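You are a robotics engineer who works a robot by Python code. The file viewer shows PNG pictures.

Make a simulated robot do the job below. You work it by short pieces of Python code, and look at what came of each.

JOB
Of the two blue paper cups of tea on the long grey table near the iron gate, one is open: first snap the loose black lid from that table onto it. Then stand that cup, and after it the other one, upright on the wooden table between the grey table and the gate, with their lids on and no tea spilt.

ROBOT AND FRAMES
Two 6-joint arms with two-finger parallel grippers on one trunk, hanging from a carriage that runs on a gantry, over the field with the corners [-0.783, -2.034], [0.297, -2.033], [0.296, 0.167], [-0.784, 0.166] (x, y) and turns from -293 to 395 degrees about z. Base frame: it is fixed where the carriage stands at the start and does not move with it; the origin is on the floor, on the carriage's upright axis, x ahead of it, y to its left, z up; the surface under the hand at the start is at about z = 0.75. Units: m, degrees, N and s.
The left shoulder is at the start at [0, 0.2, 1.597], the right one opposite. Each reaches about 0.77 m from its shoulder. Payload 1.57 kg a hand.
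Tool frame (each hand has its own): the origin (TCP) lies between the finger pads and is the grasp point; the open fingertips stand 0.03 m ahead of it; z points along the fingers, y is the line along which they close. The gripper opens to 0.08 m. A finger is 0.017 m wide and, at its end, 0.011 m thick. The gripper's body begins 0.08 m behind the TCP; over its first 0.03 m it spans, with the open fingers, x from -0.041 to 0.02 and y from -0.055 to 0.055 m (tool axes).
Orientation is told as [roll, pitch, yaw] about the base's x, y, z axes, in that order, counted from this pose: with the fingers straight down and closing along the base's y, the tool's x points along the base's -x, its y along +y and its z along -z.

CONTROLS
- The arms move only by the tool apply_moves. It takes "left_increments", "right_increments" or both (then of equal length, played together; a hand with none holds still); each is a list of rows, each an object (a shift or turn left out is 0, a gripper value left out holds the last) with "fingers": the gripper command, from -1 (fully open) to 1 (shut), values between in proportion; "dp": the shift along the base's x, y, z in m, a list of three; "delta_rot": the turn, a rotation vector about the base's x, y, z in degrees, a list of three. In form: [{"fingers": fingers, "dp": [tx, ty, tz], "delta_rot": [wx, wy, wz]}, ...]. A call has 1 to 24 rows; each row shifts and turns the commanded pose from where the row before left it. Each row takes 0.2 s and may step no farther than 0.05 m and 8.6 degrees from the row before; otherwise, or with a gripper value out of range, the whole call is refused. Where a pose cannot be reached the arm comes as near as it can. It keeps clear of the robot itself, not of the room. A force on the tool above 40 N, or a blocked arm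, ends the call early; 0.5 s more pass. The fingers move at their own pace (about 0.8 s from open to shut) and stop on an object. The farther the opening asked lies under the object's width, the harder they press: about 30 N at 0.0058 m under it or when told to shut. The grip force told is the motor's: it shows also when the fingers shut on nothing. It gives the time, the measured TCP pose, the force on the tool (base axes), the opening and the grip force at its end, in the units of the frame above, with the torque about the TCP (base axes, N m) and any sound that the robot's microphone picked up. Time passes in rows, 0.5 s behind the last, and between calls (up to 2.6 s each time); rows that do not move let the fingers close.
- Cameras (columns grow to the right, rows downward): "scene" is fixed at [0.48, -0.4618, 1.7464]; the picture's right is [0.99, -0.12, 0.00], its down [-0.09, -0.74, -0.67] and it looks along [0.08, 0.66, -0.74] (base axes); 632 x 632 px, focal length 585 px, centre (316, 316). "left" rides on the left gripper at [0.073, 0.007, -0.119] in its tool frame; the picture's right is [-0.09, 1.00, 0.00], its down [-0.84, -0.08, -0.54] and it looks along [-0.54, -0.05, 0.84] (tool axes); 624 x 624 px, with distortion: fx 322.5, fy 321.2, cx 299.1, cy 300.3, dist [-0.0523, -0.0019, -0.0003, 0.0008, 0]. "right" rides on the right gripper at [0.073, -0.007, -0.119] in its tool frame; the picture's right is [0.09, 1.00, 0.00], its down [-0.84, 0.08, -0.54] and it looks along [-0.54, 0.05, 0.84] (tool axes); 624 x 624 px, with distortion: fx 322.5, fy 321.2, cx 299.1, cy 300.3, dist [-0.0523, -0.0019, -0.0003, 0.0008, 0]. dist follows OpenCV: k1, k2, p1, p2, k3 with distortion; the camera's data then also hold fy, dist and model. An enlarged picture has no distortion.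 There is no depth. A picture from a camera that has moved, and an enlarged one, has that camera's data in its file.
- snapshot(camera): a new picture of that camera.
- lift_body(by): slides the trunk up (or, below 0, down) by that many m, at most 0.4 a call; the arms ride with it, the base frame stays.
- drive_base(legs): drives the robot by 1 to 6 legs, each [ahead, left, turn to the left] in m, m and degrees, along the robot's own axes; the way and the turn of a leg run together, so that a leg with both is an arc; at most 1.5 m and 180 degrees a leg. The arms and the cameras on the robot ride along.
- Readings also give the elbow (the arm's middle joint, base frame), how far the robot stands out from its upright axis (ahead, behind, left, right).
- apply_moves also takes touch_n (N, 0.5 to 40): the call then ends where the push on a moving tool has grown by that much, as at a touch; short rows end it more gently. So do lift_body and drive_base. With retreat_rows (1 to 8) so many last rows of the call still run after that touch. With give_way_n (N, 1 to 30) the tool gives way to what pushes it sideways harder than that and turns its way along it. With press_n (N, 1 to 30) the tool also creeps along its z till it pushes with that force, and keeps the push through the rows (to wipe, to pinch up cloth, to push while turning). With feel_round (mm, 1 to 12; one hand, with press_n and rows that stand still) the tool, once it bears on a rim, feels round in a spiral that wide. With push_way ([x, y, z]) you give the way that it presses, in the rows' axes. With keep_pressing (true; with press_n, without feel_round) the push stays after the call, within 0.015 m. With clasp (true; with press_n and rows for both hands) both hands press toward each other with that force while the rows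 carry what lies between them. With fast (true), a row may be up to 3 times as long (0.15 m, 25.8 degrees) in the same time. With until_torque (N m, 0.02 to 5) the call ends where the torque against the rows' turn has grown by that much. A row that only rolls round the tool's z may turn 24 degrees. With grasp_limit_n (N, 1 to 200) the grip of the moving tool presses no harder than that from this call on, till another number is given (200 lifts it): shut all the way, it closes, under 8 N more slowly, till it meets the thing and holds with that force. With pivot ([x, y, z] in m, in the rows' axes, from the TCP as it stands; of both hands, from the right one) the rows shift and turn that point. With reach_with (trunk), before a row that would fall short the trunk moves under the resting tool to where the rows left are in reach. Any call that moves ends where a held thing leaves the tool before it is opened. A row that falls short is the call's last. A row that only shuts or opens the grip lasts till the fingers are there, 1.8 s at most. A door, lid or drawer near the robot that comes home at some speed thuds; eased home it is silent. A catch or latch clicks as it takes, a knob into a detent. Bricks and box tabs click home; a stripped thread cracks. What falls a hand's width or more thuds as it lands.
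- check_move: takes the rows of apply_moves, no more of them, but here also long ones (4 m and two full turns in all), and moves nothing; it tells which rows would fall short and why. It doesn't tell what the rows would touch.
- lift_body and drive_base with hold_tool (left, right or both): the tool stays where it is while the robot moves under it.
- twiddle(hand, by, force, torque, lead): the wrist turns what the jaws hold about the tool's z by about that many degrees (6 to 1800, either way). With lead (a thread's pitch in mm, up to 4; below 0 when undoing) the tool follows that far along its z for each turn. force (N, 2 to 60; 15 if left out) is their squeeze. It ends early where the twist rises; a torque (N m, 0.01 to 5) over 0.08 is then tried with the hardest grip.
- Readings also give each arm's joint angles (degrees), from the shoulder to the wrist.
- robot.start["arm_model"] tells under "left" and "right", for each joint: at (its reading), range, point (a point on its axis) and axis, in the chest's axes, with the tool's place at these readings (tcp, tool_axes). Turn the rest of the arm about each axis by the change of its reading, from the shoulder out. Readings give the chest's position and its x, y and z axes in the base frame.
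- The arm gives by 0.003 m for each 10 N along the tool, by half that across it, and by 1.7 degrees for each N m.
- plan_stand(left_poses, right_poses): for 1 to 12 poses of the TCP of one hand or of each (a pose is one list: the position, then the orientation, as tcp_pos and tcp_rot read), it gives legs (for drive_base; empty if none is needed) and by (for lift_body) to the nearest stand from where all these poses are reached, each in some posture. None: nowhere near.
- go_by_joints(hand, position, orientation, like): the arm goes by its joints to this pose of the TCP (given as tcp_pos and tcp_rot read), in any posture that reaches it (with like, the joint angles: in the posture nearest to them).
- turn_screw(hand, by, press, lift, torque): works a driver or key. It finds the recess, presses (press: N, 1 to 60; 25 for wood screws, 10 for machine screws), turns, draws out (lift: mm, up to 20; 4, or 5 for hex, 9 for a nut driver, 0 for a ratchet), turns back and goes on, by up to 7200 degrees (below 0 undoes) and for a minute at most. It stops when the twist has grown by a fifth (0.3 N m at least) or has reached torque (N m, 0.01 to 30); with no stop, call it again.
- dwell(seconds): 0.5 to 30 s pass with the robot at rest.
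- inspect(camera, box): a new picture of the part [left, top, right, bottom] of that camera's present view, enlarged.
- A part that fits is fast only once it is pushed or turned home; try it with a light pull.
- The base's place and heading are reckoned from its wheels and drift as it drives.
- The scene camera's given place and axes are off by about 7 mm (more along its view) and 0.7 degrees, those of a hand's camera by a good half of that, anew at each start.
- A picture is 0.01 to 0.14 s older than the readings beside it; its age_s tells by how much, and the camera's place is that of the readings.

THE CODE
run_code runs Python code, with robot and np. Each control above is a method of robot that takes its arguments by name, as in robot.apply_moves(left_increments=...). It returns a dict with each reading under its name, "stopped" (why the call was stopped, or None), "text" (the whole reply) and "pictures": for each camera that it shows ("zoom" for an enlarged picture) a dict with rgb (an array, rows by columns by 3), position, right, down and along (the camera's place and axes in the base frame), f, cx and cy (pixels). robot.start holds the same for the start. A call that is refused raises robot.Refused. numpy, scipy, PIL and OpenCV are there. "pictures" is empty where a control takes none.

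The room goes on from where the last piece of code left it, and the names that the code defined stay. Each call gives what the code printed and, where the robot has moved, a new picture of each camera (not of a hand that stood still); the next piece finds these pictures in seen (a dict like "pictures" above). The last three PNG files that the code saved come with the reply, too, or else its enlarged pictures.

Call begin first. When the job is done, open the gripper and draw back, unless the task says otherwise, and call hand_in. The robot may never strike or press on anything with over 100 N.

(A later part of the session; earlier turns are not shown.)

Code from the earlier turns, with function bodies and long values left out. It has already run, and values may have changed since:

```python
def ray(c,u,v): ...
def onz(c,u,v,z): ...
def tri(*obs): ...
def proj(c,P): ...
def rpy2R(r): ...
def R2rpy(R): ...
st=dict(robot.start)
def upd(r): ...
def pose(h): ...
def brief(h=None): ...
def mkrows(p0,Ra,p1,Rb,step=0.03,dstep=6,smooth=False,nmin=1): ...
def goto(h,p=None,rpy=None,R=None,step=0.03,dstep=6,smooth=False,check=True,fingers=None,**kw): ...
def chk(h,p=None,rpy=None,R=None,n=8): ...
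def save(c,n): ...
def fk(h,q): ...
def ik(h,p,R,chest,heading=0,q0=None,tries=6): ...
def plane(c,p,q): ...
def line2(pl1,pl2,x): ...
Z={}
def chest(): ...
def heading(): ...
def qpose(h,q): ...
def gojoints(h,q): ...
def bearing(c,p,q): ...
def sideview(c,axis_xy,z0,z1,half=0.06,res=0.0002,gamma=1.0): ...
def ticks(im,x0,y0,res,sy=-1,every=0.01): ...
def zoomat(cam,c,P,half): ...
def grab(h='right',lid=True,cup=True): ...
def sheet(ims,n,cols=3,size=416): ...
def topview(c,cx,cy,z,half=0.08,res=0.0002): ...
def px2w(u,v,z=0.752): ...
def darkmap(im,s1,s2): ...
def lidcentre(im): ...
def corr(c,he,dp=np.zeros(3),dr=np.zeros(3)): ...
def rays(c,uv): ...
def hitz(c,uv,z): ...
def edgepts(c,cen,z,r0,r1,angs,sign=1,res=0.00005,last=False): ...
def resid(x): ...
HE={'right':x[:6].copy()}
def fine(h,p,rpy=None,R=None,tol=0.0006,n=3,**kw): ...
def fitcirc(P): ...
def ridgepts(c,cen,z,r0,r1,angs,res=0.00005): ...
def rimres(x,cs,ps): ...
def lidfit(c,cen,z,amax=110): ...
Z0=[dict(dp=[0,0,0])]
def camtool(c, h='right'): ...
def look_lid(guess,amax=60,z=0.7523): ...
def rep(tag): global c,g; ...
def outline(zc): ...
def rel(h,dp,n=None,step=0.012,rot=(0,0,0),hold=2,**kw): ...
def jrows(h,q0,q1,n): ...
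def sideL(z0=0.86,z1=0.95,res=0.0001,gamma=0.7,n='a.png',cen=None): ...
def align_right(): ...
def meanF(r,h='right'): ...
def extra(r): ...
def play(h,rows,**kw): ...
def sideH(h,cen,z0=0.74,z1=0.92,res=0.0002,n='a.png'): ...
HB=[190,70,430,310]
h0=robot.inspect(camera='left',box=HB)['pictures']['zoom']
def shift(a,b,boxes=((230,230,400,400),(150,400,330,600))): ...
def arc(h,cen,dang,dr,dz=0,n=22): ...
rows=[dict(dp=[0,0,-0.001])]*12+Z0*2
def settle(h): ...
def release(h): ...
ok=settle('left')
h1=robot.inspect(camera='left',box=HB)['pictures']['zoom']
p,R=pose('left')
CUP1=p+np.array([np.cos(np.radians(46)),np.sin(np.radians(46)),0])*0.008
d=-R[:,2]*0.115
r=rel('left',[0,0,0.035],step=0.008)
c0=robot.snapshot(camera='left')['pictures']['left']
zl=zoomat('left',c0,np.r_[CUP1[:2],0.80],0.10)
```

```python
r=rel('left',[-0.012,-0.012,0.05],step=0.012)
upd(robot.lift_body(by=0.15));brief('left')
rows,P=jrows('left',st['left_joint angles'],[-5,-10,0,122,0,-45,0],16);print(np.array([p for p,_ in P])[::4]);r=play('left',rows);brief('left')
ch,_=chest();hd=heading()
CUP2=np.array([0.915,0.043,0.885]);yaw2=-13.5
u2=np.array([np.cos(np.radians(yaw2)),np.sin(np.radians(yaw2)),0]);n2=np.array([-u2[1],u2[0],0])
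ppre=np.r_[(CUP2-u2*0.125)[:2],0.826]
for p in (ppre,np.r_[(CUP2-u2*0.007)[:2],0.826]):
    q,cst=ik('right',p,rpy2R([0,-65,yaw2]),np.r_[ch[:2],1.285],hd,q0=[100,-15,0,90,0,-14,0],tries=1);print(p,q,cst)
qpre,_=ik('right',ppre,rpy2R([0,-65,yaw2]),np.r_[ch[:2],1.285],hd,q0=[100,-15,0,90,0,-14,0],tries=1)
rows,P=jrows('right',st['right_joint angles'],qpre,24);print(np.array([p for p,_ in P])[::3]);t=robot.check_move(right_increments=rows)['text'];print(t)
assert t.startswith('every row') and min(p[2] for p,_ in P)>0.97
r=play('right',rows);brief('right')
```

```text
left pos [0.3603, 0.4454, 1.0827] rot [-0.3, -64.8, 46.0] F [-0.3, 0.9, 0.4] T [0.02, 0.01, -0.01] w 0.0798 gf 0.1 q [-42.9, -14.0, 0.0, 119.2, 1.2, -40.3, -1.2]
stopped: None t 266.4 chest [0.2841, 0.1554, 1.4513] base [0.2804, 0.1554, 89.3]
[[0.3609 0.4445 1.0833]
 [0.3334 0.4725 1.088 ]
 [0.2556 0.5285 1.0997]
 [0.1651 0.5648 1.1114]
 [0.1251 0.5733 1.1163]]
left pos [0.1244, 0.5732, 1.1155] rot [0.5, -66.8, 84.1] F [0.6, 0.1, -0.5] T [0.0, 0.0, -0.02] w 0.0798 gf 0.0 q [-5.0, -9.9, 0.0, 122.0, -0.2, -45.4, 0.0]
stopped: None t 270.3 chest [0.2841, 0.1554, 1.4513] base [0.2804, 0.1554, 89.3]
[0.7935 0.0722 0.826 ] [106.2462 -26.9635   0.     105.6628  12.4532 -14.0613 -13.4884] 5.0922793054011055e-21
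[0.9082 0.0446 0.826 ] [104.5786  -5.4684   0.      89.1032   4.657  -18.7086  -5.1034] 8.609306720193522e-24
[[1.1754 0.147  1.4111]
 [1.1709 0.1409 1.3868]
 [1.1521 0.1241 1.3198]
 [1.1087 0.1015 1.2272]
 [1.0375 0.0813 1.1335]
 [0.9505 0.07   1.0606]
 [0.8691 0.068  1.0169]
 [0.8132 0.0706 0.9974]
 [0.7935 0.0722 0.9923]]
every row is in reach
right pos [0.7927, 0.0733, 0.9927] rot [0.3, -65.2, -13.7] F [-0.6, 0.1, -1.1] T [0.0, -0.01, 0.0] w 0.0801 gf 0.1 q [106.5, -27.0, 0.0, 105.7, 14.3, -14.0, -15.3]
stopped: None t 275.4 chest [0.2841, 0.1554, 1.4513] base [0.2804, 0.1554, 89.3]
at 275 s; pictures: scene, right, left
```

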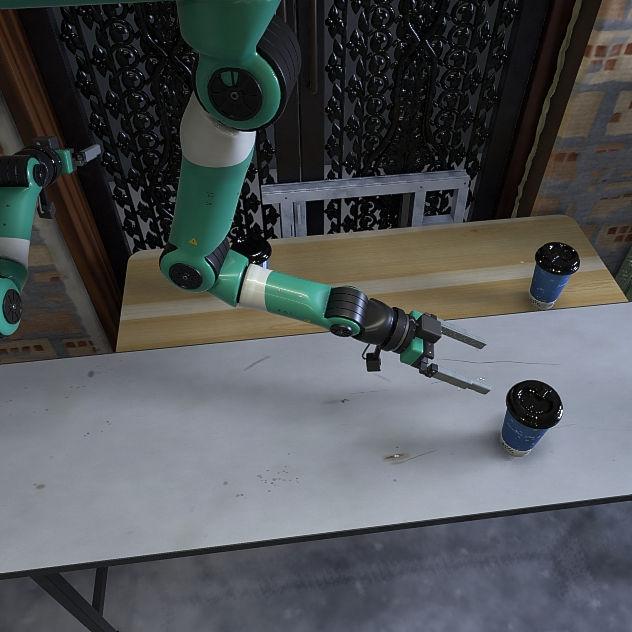

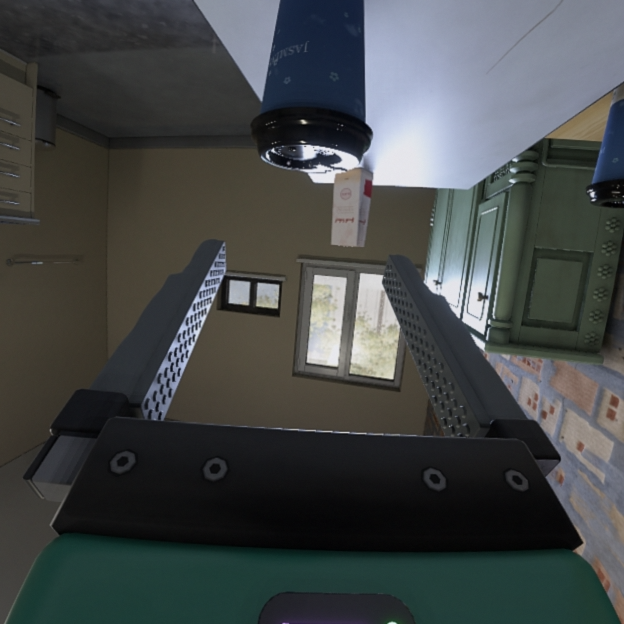

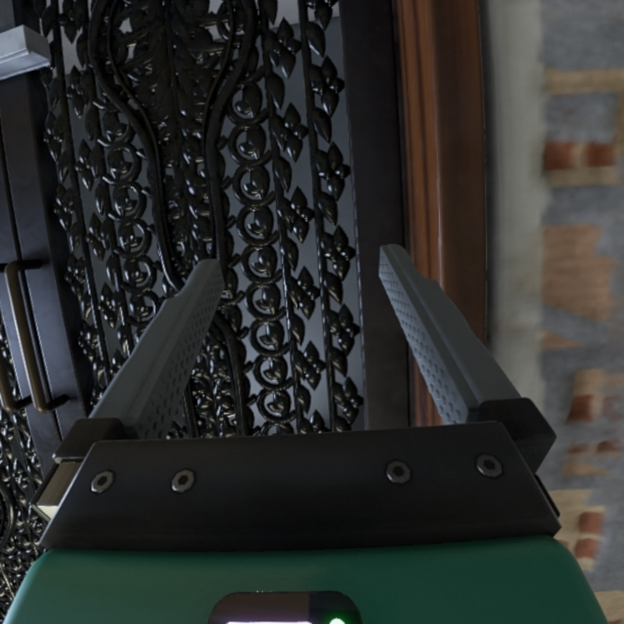

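```python
yaw2=-15.5
u2=np.array([np.cos(np.radians(yaw2)),np.sin(np.radians(yaw2)),0]);n2=np.array([-u2[1],u2[0],0])
goto('right',np.r_[(CUP2-u2*0.125)[:2],0.9925],[0,-65,yaw2],smooth=True,step=0.005,dstep=1);brief('right')
upd(robot.lift_body(by=-0.085));brief()
c0=robot.snapshot(camera='right')['pictures']['right'];zl=corr(zoomat('right',c0,np.r_[CUP2[:2],0.885],0.065),HE['right'])
print(zl['position'],np.linalg.norm(zl['position'][:2]-CUP2[:2]))
ticks(sideview(zl,CUP2[:2],0.85,0.92,half=0.06,res=0.0001,gamma=0.6),-0.06,0.92,0.0001,every=0.005).save('a.png')
```

```text
right pos [0.7955, 0.0752, 0.992] rot [-0.5, -64.7, -15.0] F [-0.6, 0.1, -1.0] T [0.0, -0.01, -0.02] w 0.0801 gf 0.1 q [100.6, -26.7, 0.0, 105.8, -16.1, -15.0, 17.2]
stopped: None t 276.8 chest [0.2841, 0.1554, 1.4513] base [0.2804, 0.1554, 89.3]
left pos [0.1242, 0.5745, 1.0328] rot [0.6, -66.8, 84.0] F [-0.3, -0.6, 0.1] T [0.01, 0.02, -0.01] w 0.0798 gf 0.1 q [-5.1, -10.1, 0.0, 121.2, -0.3, -44.3, 0.1]
right pos [0.7945, 0.0756, 0.908] rot [-0.5, -64.7, -15.1] F [0.6, 0.4, -0.2] T [0.0, -0.02, 0.0] w 0.0801 gf 0.1 q [100.9, -26.5, 0.0, 104.6, -16.3, -14.0, 17.4]
stopped: None t 278.4 chest [0.2837, 0.1552, 1.3708] base [0.2804, 0.1554, 89.3]
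[0.6612 0.1013 0.8945] 0.26039361663852767
at 278 s; pictures: scene, right, left, a.png
```

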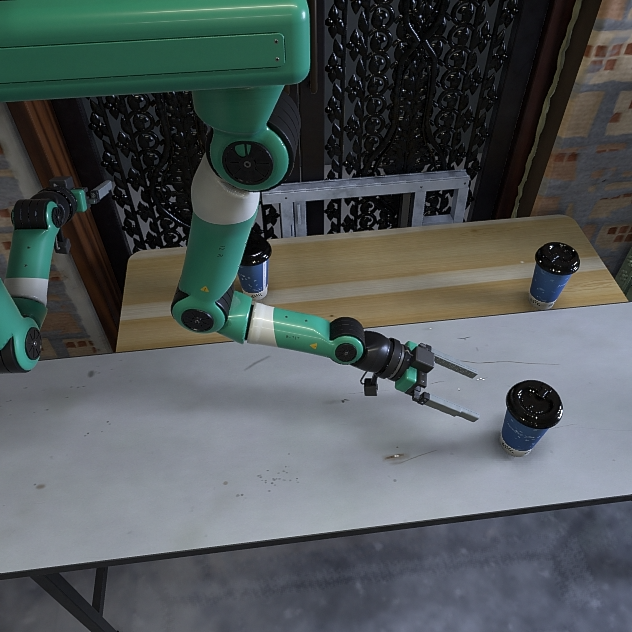

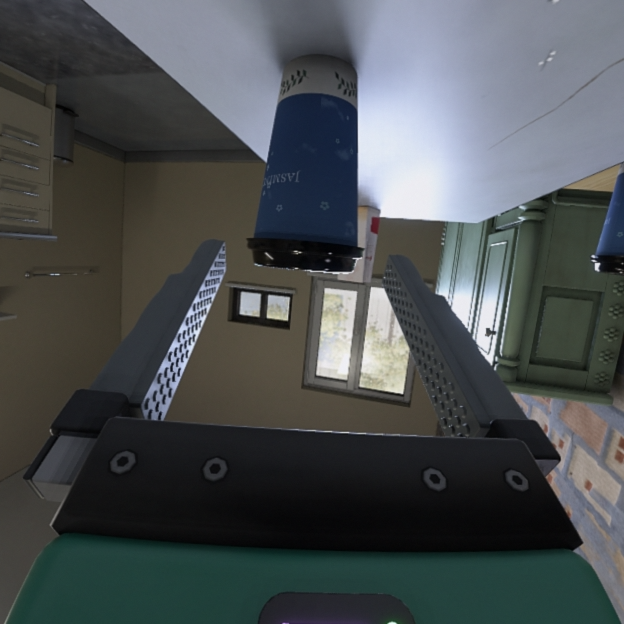

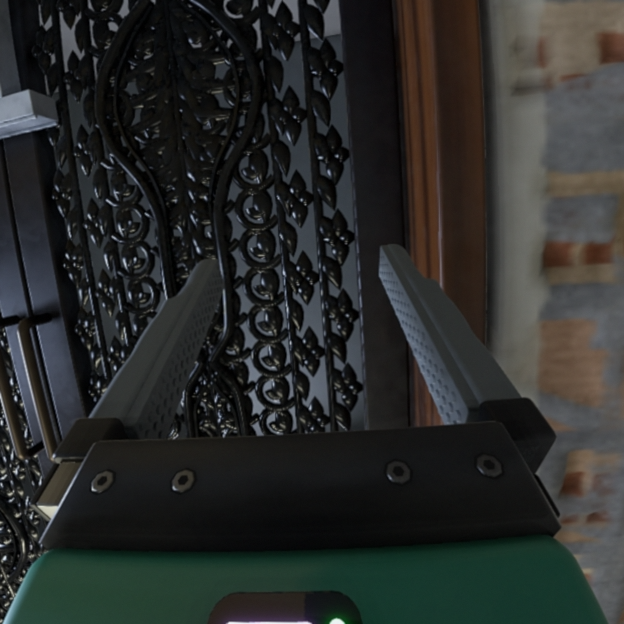

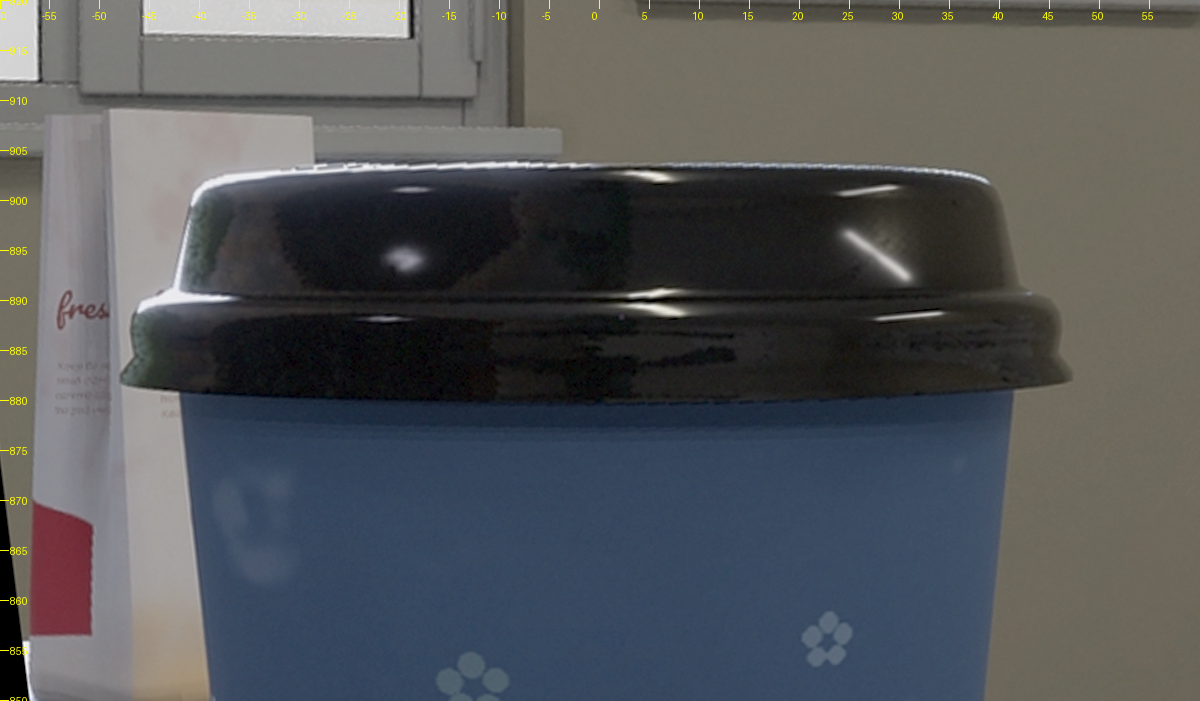

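```python
CUP2=np.array([0.9195,0.0422,0.885])
upd(robot.lift_body(by=-0.081,touch_n=6));brief()
p,R=pose('right');print('along',(CUP2-p)@u2,'lat',(CUP2-p)@n2)
d=u2*((CUP2-p)@u2-0.047)+n2*((CUP2-p)@n2)+np.array([0,0,0.8265-p[2]])
r=rel('right',d,step=0.008,touch_n=3);brief('right')
zl=sideH('right',CUP2)
zs=robot.inspect(camera='scene',box=[450,355,575,480])['pictures']['zoom'];save(zs,'b.png')
```

```text
left pos [0.1242, 0.5742, 0.9502] rot [0.6, -66.7, 84.0] F [-0.8, 0.6, 0.0] T [-0.02, -0.02, -0.02] w 0.0798 gf 0.0 q [-5.1, -10.0, 0.0, 121.7, -0.3, -44.9, 0.0]
right pos [0.7953, 0.0752, 0.8267] rot [-0.5, -64.7, -15.1] F [-1.2, 0.5, -0.4] T [0.01, 0.03, 0.0] w 0.0801 gf 0.1 q [100.6, -26.6, 0.0, 105.1, -16.8, -14.5, 17.9]
stopped: None t 284.0 chest [0.2842, 0.1549, 1.2875] base [0.2804, 0.1554, 89.3]
along 0.1285017686990934 lat 0.0013912013530349373
right pos [0.8741, 0.055, 0.8264] rot [-0.5, -64.7, -15.1] F [0.1, 0.8, 0.2] T [0.02, 0.02, -0.02] w 0.0801 gf 0.1 q [101.9, -11.9, 0.0, 94.9, -9.4, -18.5, 10.0]
stopped: None t 288.5 chest [0.2842, 0.1549, 1.2875] base [0.2804, 0.1554, 89.3]
at 289 s; pictures: scene, right, left, a.png, b.png
```

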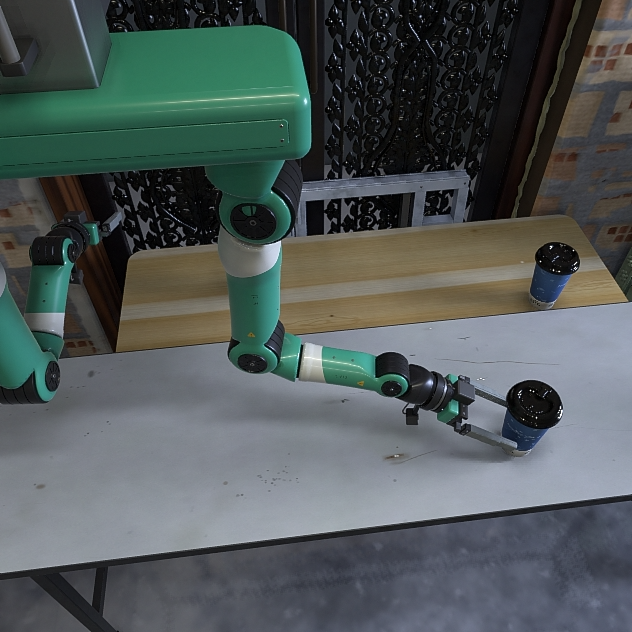

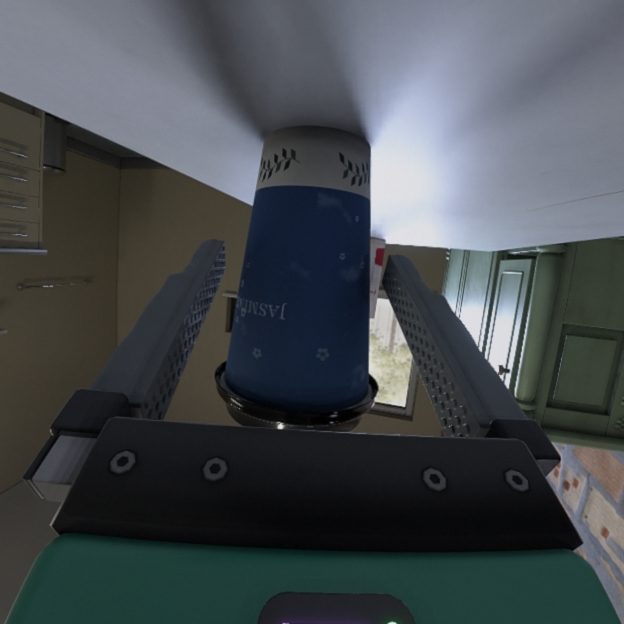

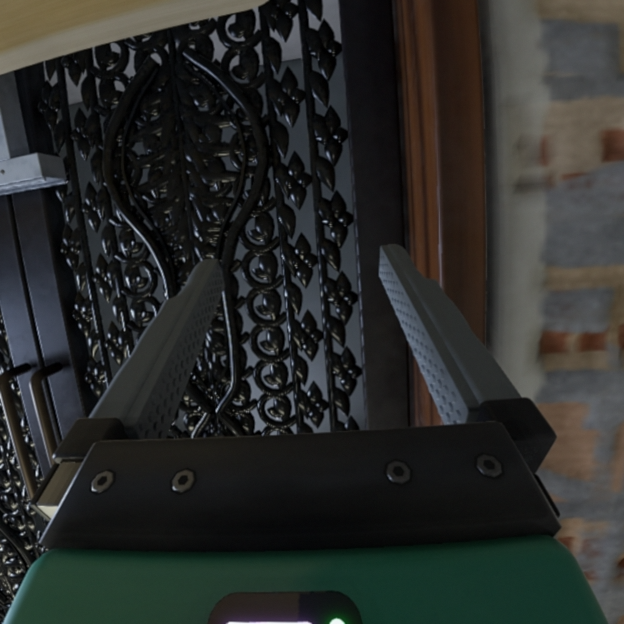

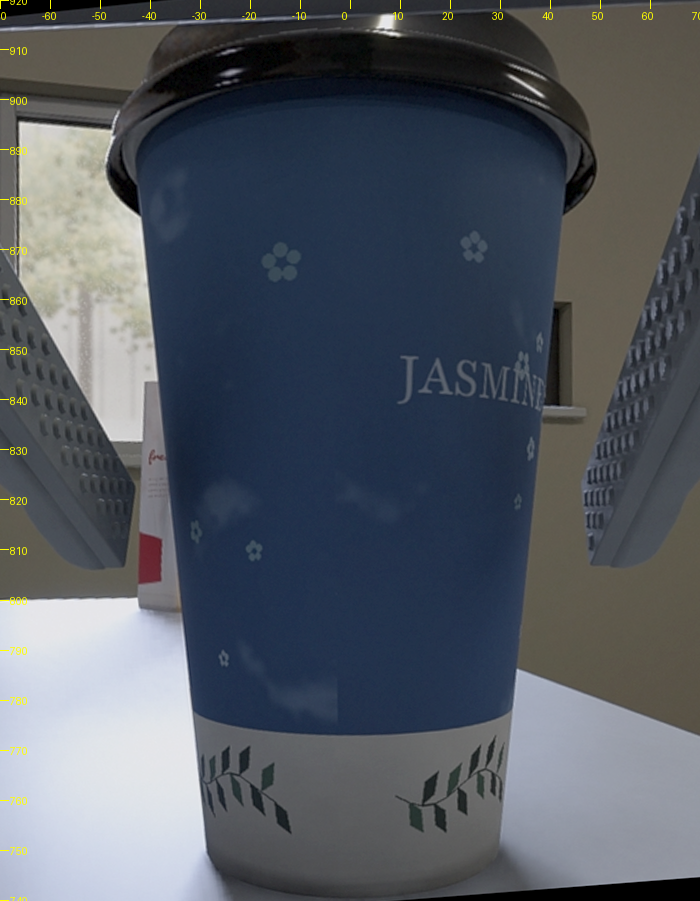

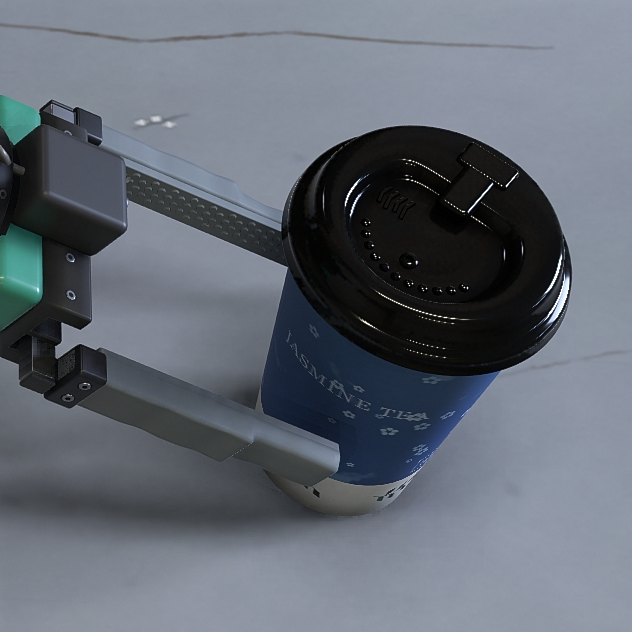

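```python
r=rel('right',n2*0.002,step=0.002)
r=rel('right',u2*0.040,step=0.005,hold=4,touch_n=2.5);brief('right');print(meanF(r))
zl=sideH('right',CUP2)
zs=robot.inspect(camera='scene',box=[450,355,575,480])['pictures']['zoom'];save(zs,'b.png')
```

```text
right pos [0.9138, 0.0457, 0.8261] rot [-0.5, -64.7, -15.1] F [-0.6, 0.5, -0.3] T [0.0, 0.02, 0.02] w 0.0801 gf 0.0 q [101.9, -4.4, 0.0, 87.6, -9.2, -18.7, 9.8]
stopped: None t 293.0 chest [0.2842, 0.1549, 1.2875] base [0.2804, 0.1554, 89.3]
[ 0.   -0.17 -0.28]
at 293 s; pictures: scene, right, a.png, b.png
```

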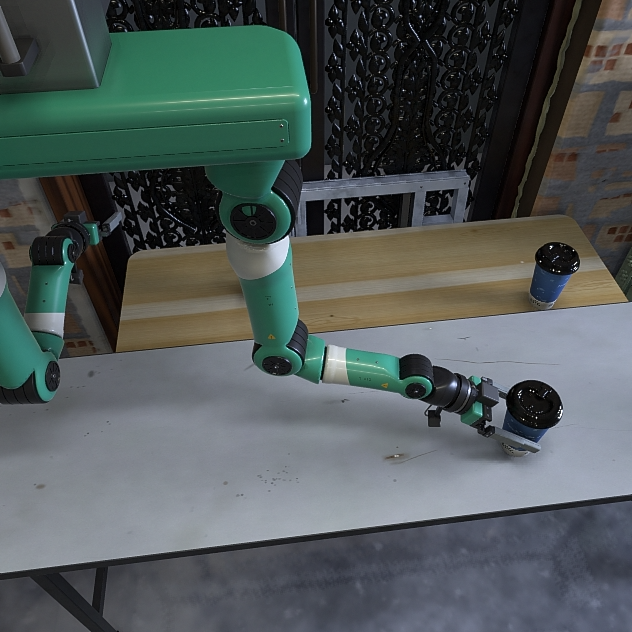

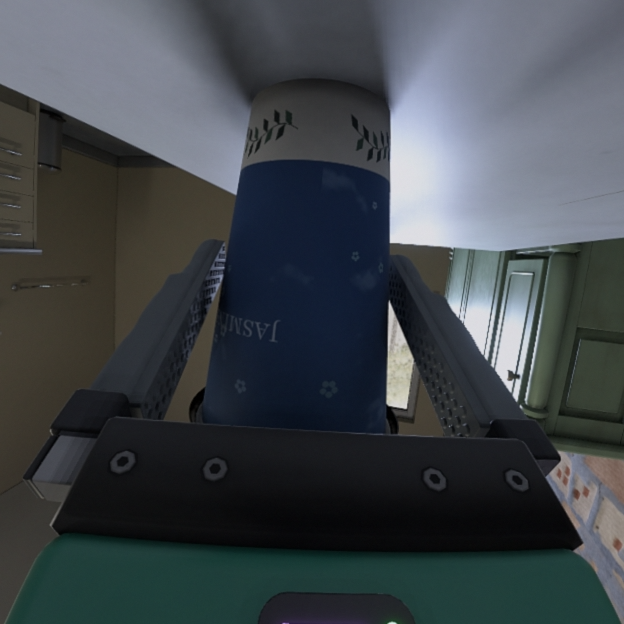

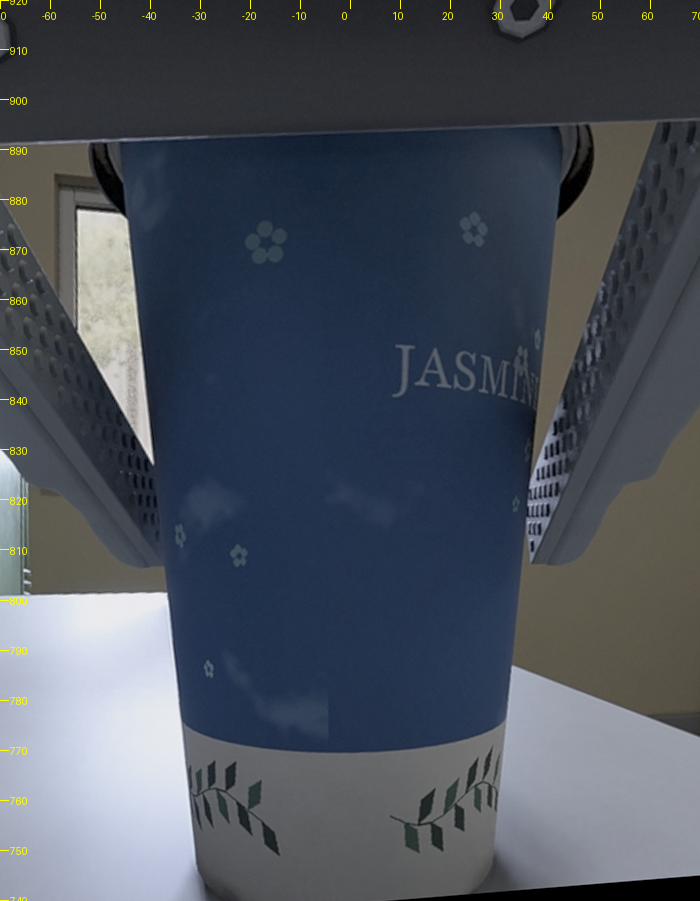

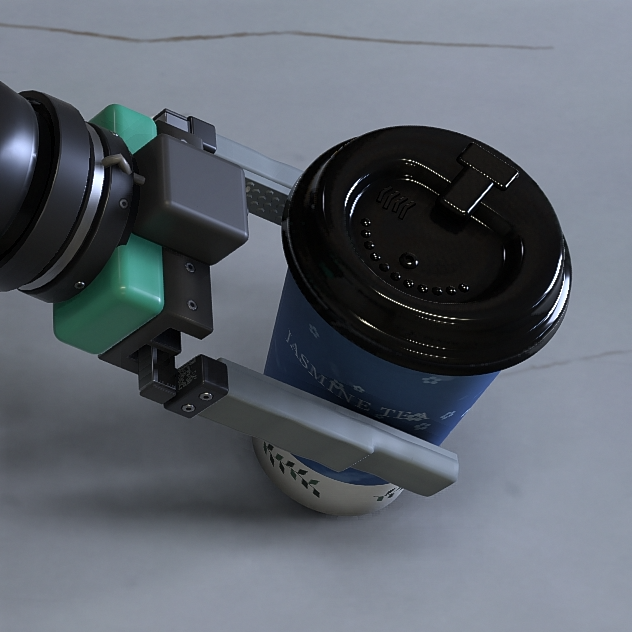

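```python
r=upd(robot.apply_moves(right_increments=[dict(fingers=1)]+Z0*5,grasp_limit_n=5));brief('right');print(meanF(r),extra(r))
for lim in (7.5,9,10):
    r=upd(robot.apply_moves(right_increments=[dict(fingers=1)]+Z0*4,grasp_limit_n=lim));print(lim,st['right_width'],st['right_grip_force'],meanF(r),extra(r))
    if st['right_width']<0.0712 or st['right_grip_force']>8: break
h0=robot.inspect(camera='right',box=HB)['pictures']['zoom']
r=rel('right',[0,0,0.010],step=0.002,hold=5);brief('right');print(meanF(r),extra(r))
BX=((230,130,480,300),(300,400,520,560))
h1=robot.inspect(camera='right',box=HB)['pictures']['zoom'];print(shift(h0,h1,BX))
r=upd(robot.dwell(seconds=3));print(meanF(r),st['right_ft_torque'],st['right_width'],st['right_grip_force'])
h1=robot.inspect(camera='right',box=HB)['pictures']['zoom'];print(shift(h0,h1,BX))
sheet([h0['rgb'],h1['rgb']],'a.png',2,560)
zs=robot.inspect(camera='scene',box=[450,355,575,480])['pictures']['zoom'];save(zs,'b.png')
```

```text
right pos [0.9137, 0.0455, 0.8261] rot [-0.4, -64.8, -15.1] F [1.1, -0.5, 0.6] T [0.0, 0.02, 0.04] w 0.0722 gf 4.8 q [102.0, -4.4, 0.0, 87.6, -9.0, -18.7, 9.7]
stopped: None t 294.8 chest [0.2842, 0.1549, 1.2875] base [0.2804, 0.1554, 89.3]
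[ 0.07 -0.27  0.19] []
7.5 0.0713 6.1 [-0.28 -0.22 -0.11] []
9 0.0707 6.8 [-0.15 -0.27  0.15] []
right pos [0.9116, 0.0479, 0.8363] rot [-0.5, -64.7, -15.1] F [0.4, -0.1, -4.1] T [0.0, 0.03, 0.01] w 0.0708 gf 6.7 q [102.0, -4.9, 0.0, 90.7, -8.0, -21.3, 8.6]
stopped: None t 299.7 chest [0.2839, 0.155, 1.2875] base [0.2804, 0.1554, 89.3]
[-0.02 -0.05 -4.19] []
[(0, 0, 0.99), (0, -9, 0.99)]
[ 0.05 -0.06 -4.15] [0.0, 0.02, 0.0] 0.0708 7.3
[(0, 0, 0.99), (0, -9, 0.99)]
at 303 s; pictures: scene, right, a.png, b.png
```

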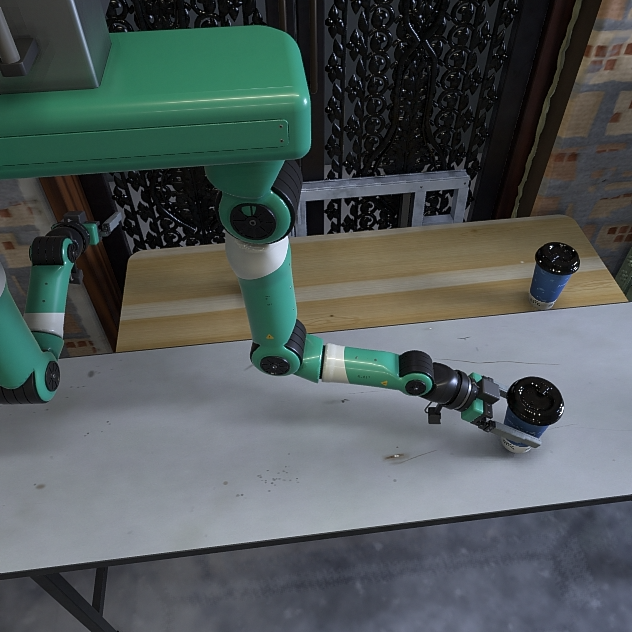

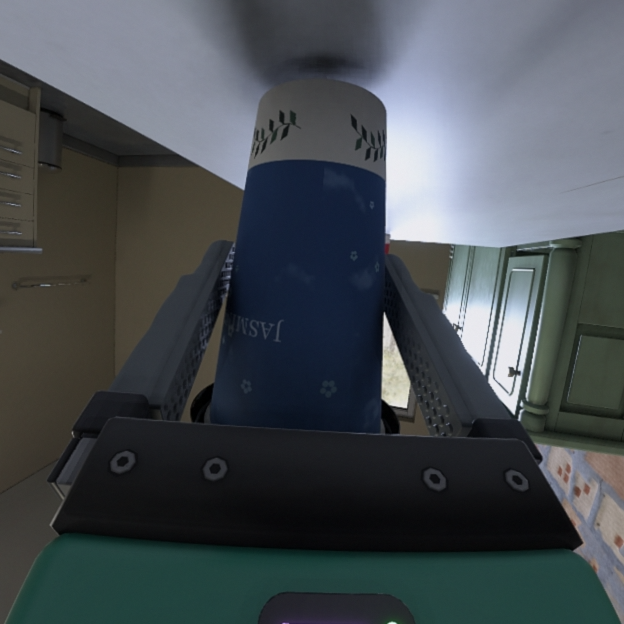

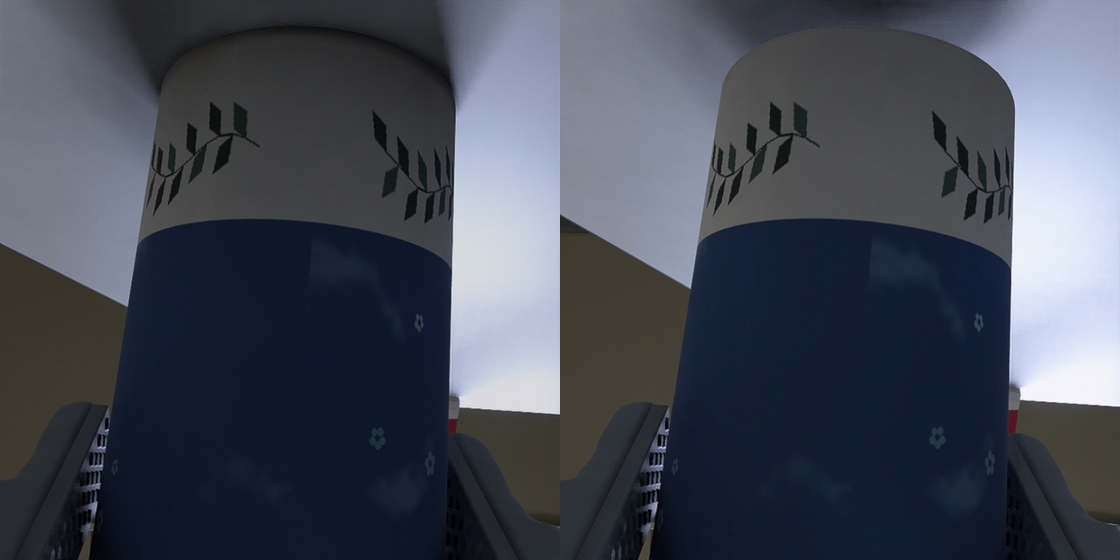

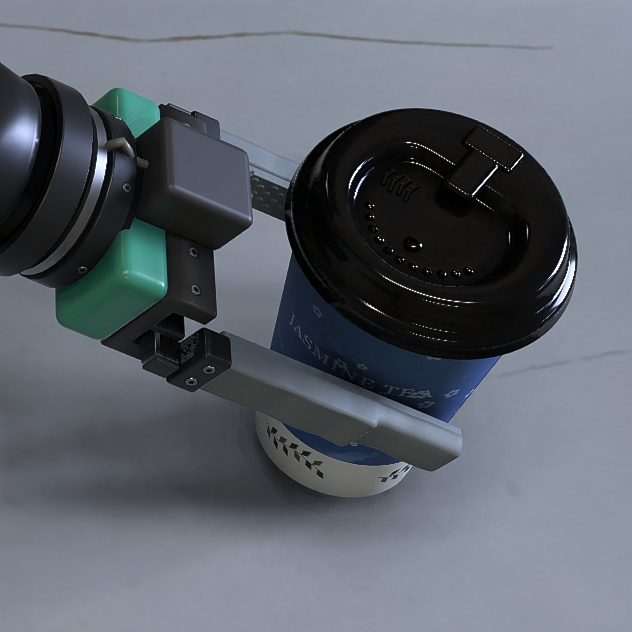

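```python
BX=((230,130,480,300),(300,400,470,560))
r=upd(robot.apply_moves(right_increments=[dict(fingers=1)]+Z0*3,grasp_limit_n=10));print(st['right_width'],st['right_grip_force'])
r=rel('right',[0,0,0.035],step=0.004);brief('right')
SR=np.array([0.484,0.153])
for k in range(2):
    rows,P=arc('right',SR,31.6,0.032)
    t=robot.check_move(right_increments=rows)['text'];print(t,P[-1])
    assert t.startswith('every row')
    r=upd(robot.apply_moves(right_increments=rows));brief('right');print(extra(r))
    h1=robot.inspect(camera='right',box=HB)['pictures']['zoom'];print(shift(h0,h1,BX))
    assert not r['stopped']
save(h1,'a.png')
```

```text
0.07 8.1
right pos [0.9122, 0.0463, 0.8706] rot [-0.4, -64.9, -15.4] F [0.3, 0.4, -4.3] T [0.01, 0.02, 0.01] w 0.07 gf 8.0 q [101.9, -5.8, 0.0, 100.0, -5.9, -29.4, 6.4]
stopped: None t 306.9 chest [0.284, 0.155, 1.2875] base [0.2804, 0.1554, 89.3]
every row is in reach [0.9351 0.2962 0.8706]
right pos [0.9355, 0.2961, 0.8704] rot [-0.5, -64.6, 16.3] F [0.1, -0.5, -4.0] T [0.01, 0.03, 0.0] w 0.07 gf 8.0 q [70.6, 0.1, 0.0, 93.8, -5.6, -29.4, 6.0]
stopped: None t 311.8 chest [0.2839, 0.1549, 1.2875] base [0.2804, 0.1554, 89.3]
[]
[(0, -1, 0.95), (-1, -2, 0.79)]
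every row is in reach [0.8145 0.5357 0.8704]
right pos [0.8152, 0.5349, 0.8706] rot [-0.2, -64.8, 47.5] F [-0.7, -0.1, -4.4] T [-0.04, 0.02, -0.02] w 0.07 gf 7.4 q [39.4, 6.2, 0.0, 86.3, -5.3, -27.9, 5.7]
stopped: None t 316.7 chest [0.284, 0.1548, 1.2875] base [0.2804, 0.1554, 89.3]
[]
[(0, -1, 0.95), (-1, -1, 0.6)]
at 317 s; pictures: scene, right, a.png
```

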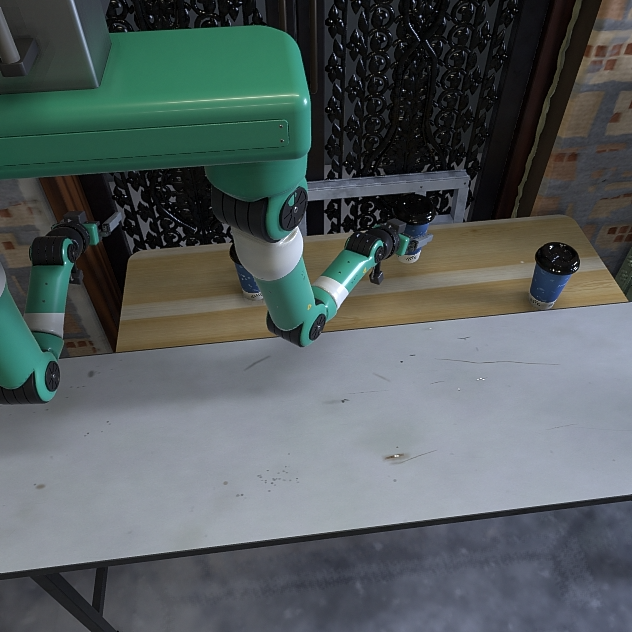

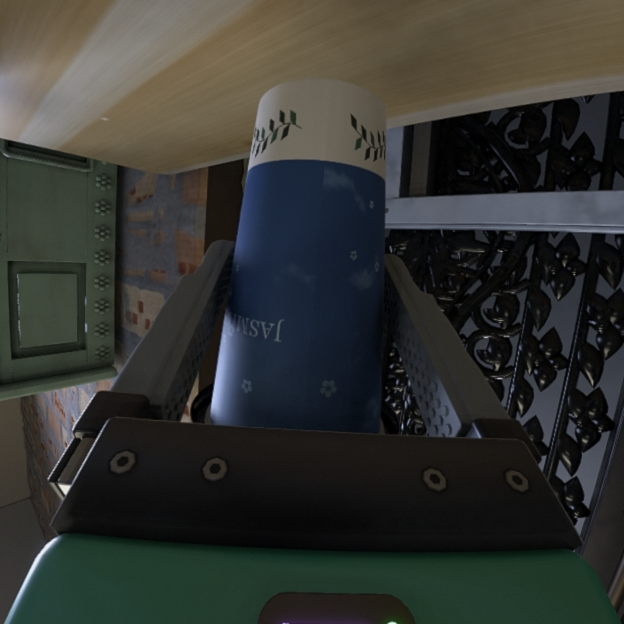

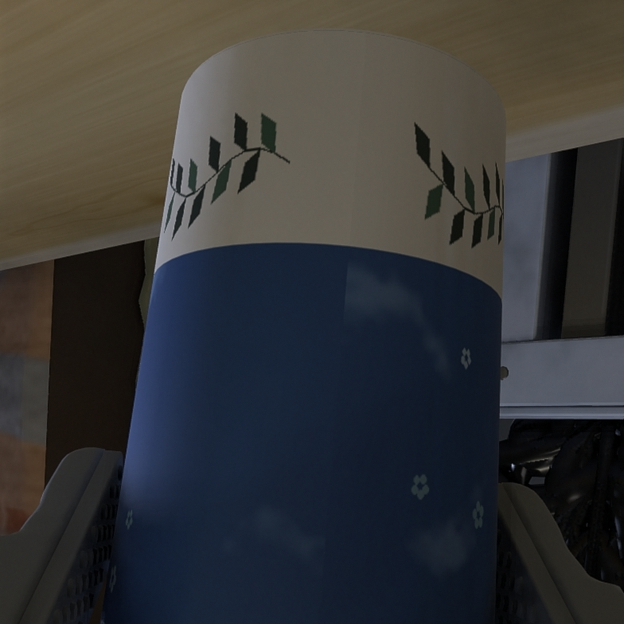

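```python
r=rel('right',[0,0,-0.063],step=0.005,touch_n=3);brief('right')
assert not r['stopped']
r=upd(robot.apply_moves(right_increments=[dict(dp=[0,0,-0.001])]*13+Z0*2,touch_n=2.2));brief('right')
assert r['stopped'] and st['right_tcp_pos'][2]<0.802
ok=settle('right')
if ok: release('right')
h1=robot.inspect(camera='right',box=HB)['pictures']['zoom'];print(shift(h0,h1,BX));save(h1,'a.png')
```

```text
right pos [0.8156, 0.5355, 0.8084] rot [-0.2, -64.8, 47.5] F [0.5, -0.7, -4.1] T [-0.01, 0.03, 0.01] w 0.07 gf 7.7 q [39.3, 9.3, 0.0, 66.5, -13.0, -11.3, 13.8]
stopped: None t 321.3 chest [0.284, 0.1548, 1.2875] base [0.2804, 0.1554, 89.3]
right pos [0.8132, 0.5353, 0.8014] rot [-0.3, -64.9, 47.7] F [-0.1, 0.7, -2.3] T [-0.01, 0.01, 0.01] w 0.07 gf 7.4 q [39.2, 10.1, 0.0, 63.3, -16.7, -9.1, 17.5]
stopped: stopped in row 10 (right hand): the force on the tool changed by as much as was asked; the commanded pose now lies on the row's line, as far along as the tool got t 323.9 chest [0.2841, 0.1549, 1.2874] base [0.2804, 0.1554, 89.3]
0 [0.813, 0.5351, 0.8014] [ 0.35  0.31 -3.93] [-0.01, 0.05, 0.02]
1 [0.813, 0.5352, 0.8014] [-0.43  0.05 -1.23] [-0.04, -0.01, 0.0]
right pos [0.8145, 0.5358, 0.8003] rot [-0.4, -64.9, 47.9] F [0.2, -0.2, -0.1] T [-0.03, 0.01, 0.01] w 0.0797 gf 0.2 q [39.2, 10.2, 0.0, 62.9, -17.8, -8.7, 18.6]
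stopped: None t 328.3 chest [0.2842, 0.1549, 1.2875] base [0.2804, 0.1554, 89.3]
[-0.18  0.14 -0.12] []
[(4, 4, 0.9), (4, 5, 0.72)]
at 328 s; pictures: scene, right, a.png
```

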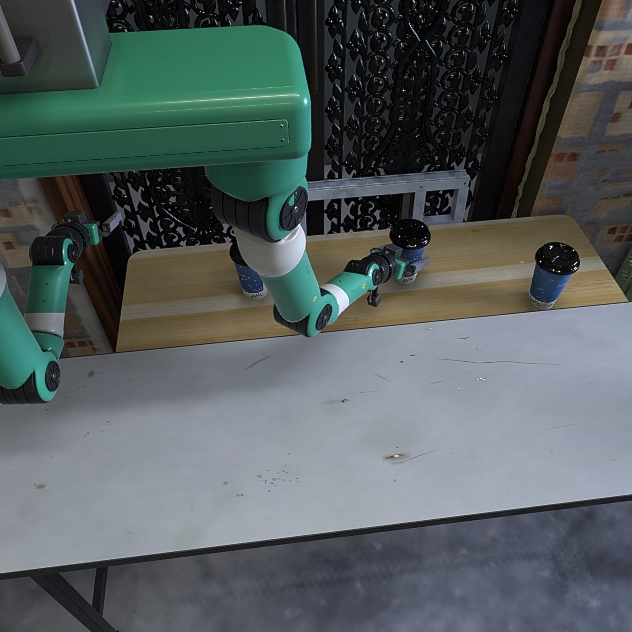

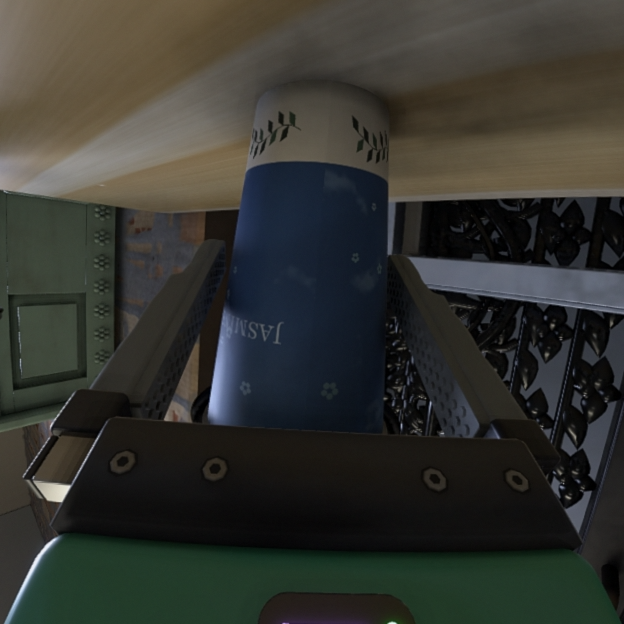

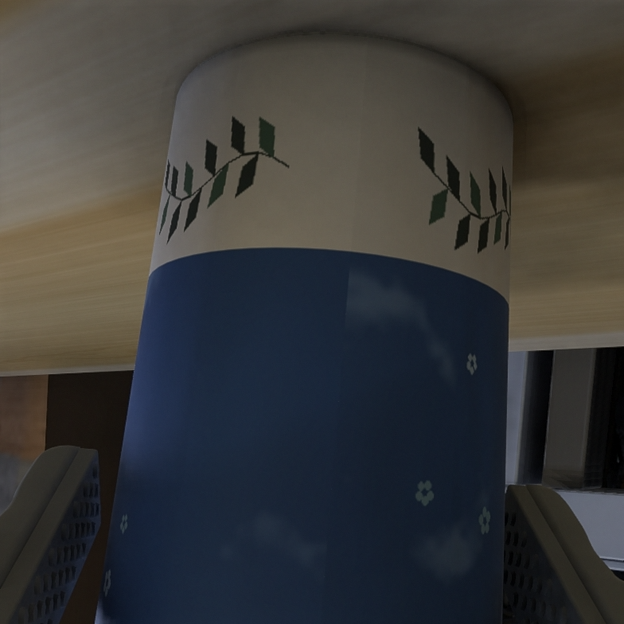

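```python
p,R=pose('right');CUP2b=p+np.array([np.cos(np.radians(47.7)),np.sin(np.radians(47.7)),0])*0.008
r=rel('right',R[:,1]*0.0008,step=0.002)
d=-R[:,2]*0.115;print(robot.check_move(right_increments=[dict(dp=(d/8).tolist())]*8)['text'])
r=rel('right',d,step=0.009,touch_n=3);brief('right')
r=rel('right',[0,0,0.035],step=0.008);brief('right')
c0=robot.snapshot(camera='right')['pictures']['right'];zl=corr(zoomat('right',c0,np.r_[CUP2b[:2],0.80],0.10),HE['right'])
ticks(sideview(zl,CUP2b[:2],0.70,0.89,half=0.07,res=0.0002,gamma=0.6),-0.07,0.89,0.0002).save('a.png')
r=rel('right',[-0.015,-0.015,0.03],step=0.01)
upd(robot.lift_body(by=0.32));brief()
zs=robot.inspect(camera='scene',box=[190,130,610,420])['pictures']['zoom'];save(zs,'b.png')
```

```text
every row is in reach
right pos [0.7433, 0.4595, 0.8483] rot [-0.6, -64.9, 48.0] F [0.0, -0.6, 0.2] T [-0.02, 0.03, -0.03] w 0.0797 gf 0.1 q [37.4, -13.1, 0.0, 101.2, -10.5, -23.7, 11.4]
stopped: None t 335.2 chest [0.2842, 0.1549, 1.2875] base [0.2804, 0.1554, 89.3]
right pos [0.7433, 0.4592, 0.8834] rot [-0.5, -64.9, 47.9] F [-0.6, 0.2, -0.8] T [-0.01, -0.01, -0.02] w 0.0797 gf 0.0 q [37.5, -13.7, 0.0, 110.2, -7.8, -31.9, 8.4]
stopped: None t 337.1 chest [0.2842, 0.1549, 1.2875] base [0.2804, 0.1554, 89.3]
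left pos [0.1244, 0.5743, 1.269] rot [0.6, -66.7, 83.8] F [-0.3, 1.1, 0.5] T [-0.01, 0.0, 0.02] w 0.0798 gf 0.0 q [-5.0, -10.1, 0.0, 121.5, -0.3, -44.7, 0.0]
right pos [0.7286, 0.4448, 1.2318] rot [-0.5, -64.9, 47.9] F [-0.1, 0.2, 0.3] T [0.01, 0.0, -0.01] w 0.0797 gf 0.0 q [36.8, -17.6, 0.0, 120.2, -7.7, -38.1, 8.1]
stopped: None t 343.4 chest [0.2834, 0.1559, 1.6073] base [0.2804, 0.1554, 89.3]
at 343 s; pictures: scene, right, left, a.png, b.png
```

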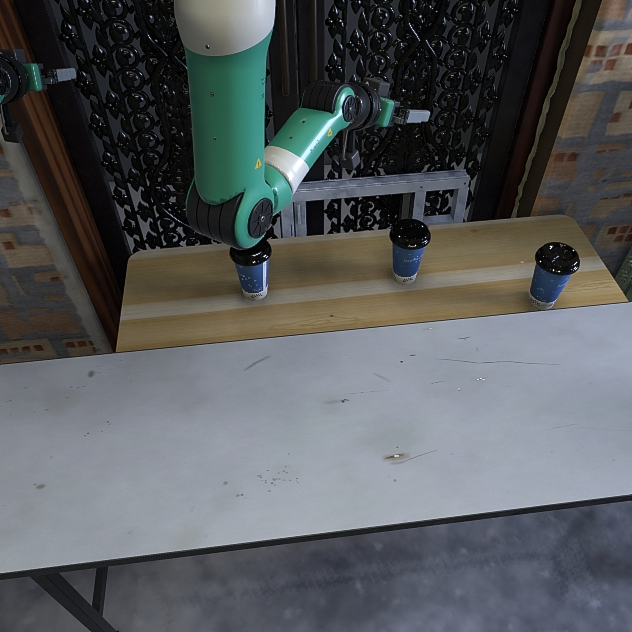

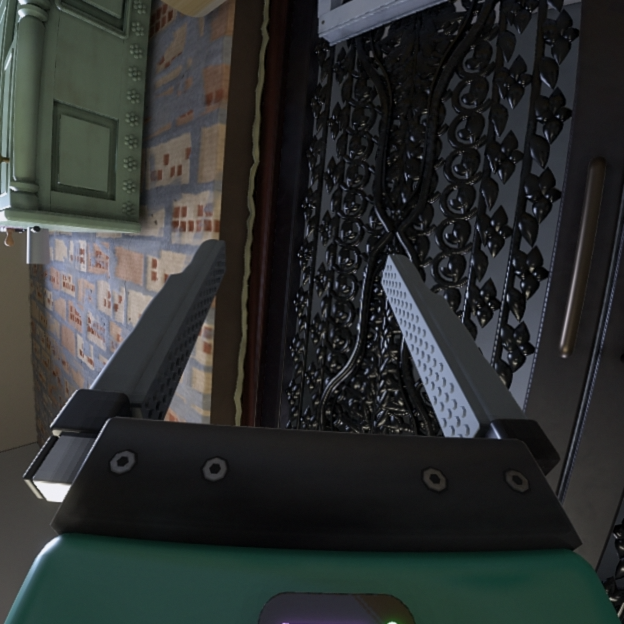

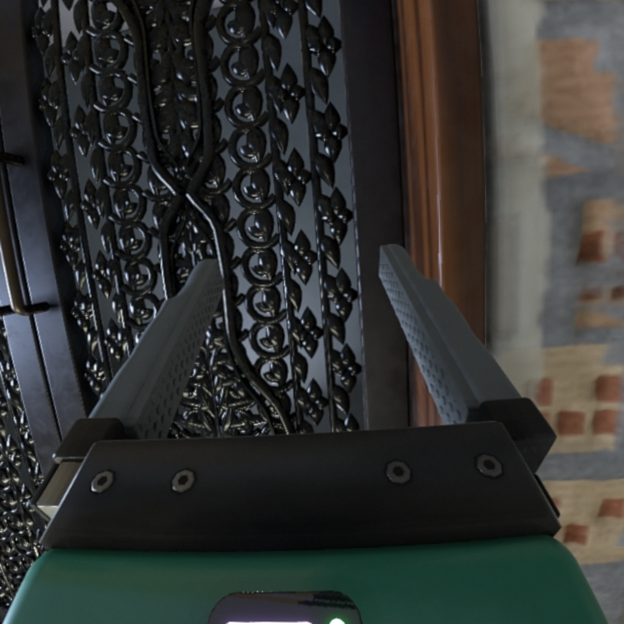

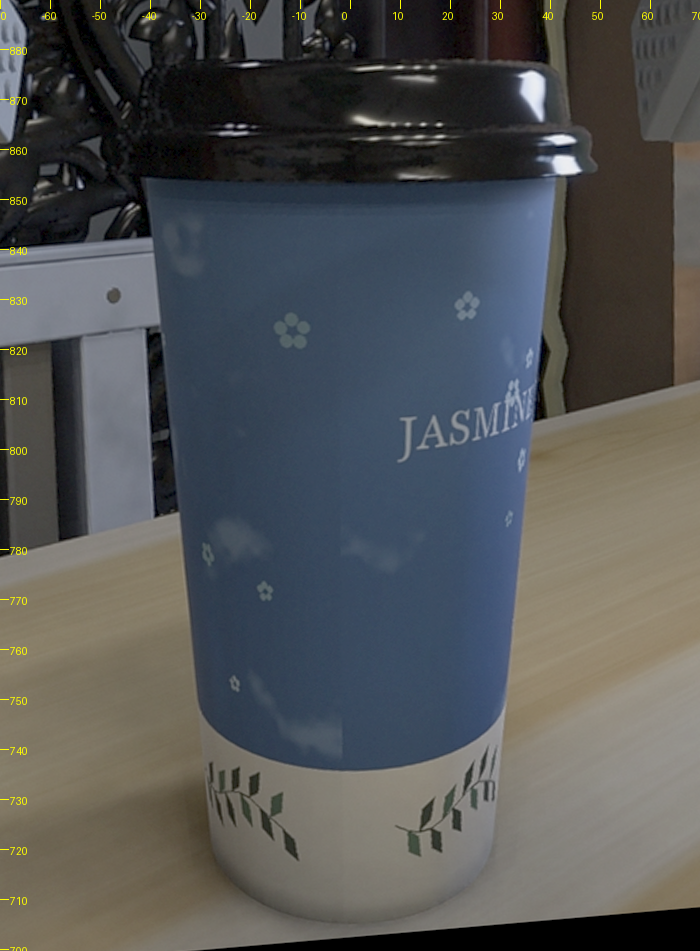

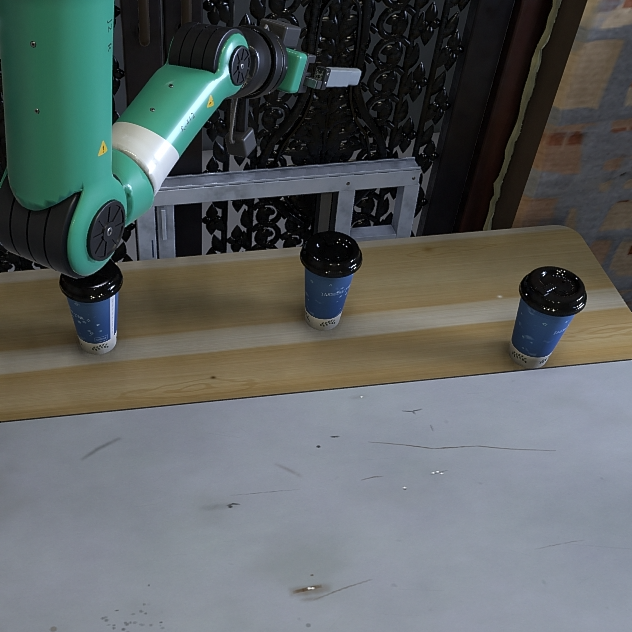

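```python
r=upd(robot.drive_base(legs=[[-0.12,0.35,0]]));brief();print(extra(r))
upd(robot.dwell(seconds=2))
ims=[robot.inspect(camera='scene',box=b)['pictures']['zoom']['rgb'] for b in ([200,215,305,320],[358,198,463,303],[500,224,605,329])]
sheet(ims+[Z['cup3']['rgb']],'a.png',2,560)
```

```text
left pos [-0.2287, 0.4578, 1.2696] rot [0.6, -66.8, 84.2] F [-0.4, 0.9, 0.5] T [0.01, 0.0, 0.03] w 0.0798 gf 0.1 q [-5.0, -10.0, 0.0, 121.6, -0.2, -44.8, 0.0]
right pos [0.3774, 0.3302, 1.2342] rot [-0.5, -64.9, 48.1] F [-0.2, 0.7, 0.8] T [0.01, 0.01, -0.01] w 0.0797 gf 0.1 q [36.8, -17.6, 0.0, 120.4, -7.7, -38.2, 8.1]
stopped: None t 345.9 chest [-0.0672, 0.0405, 1.6081] base [-0.0681, 0.0427, 89.6]
[]
at 348 s; pictures: scene, right, left, a.png
```

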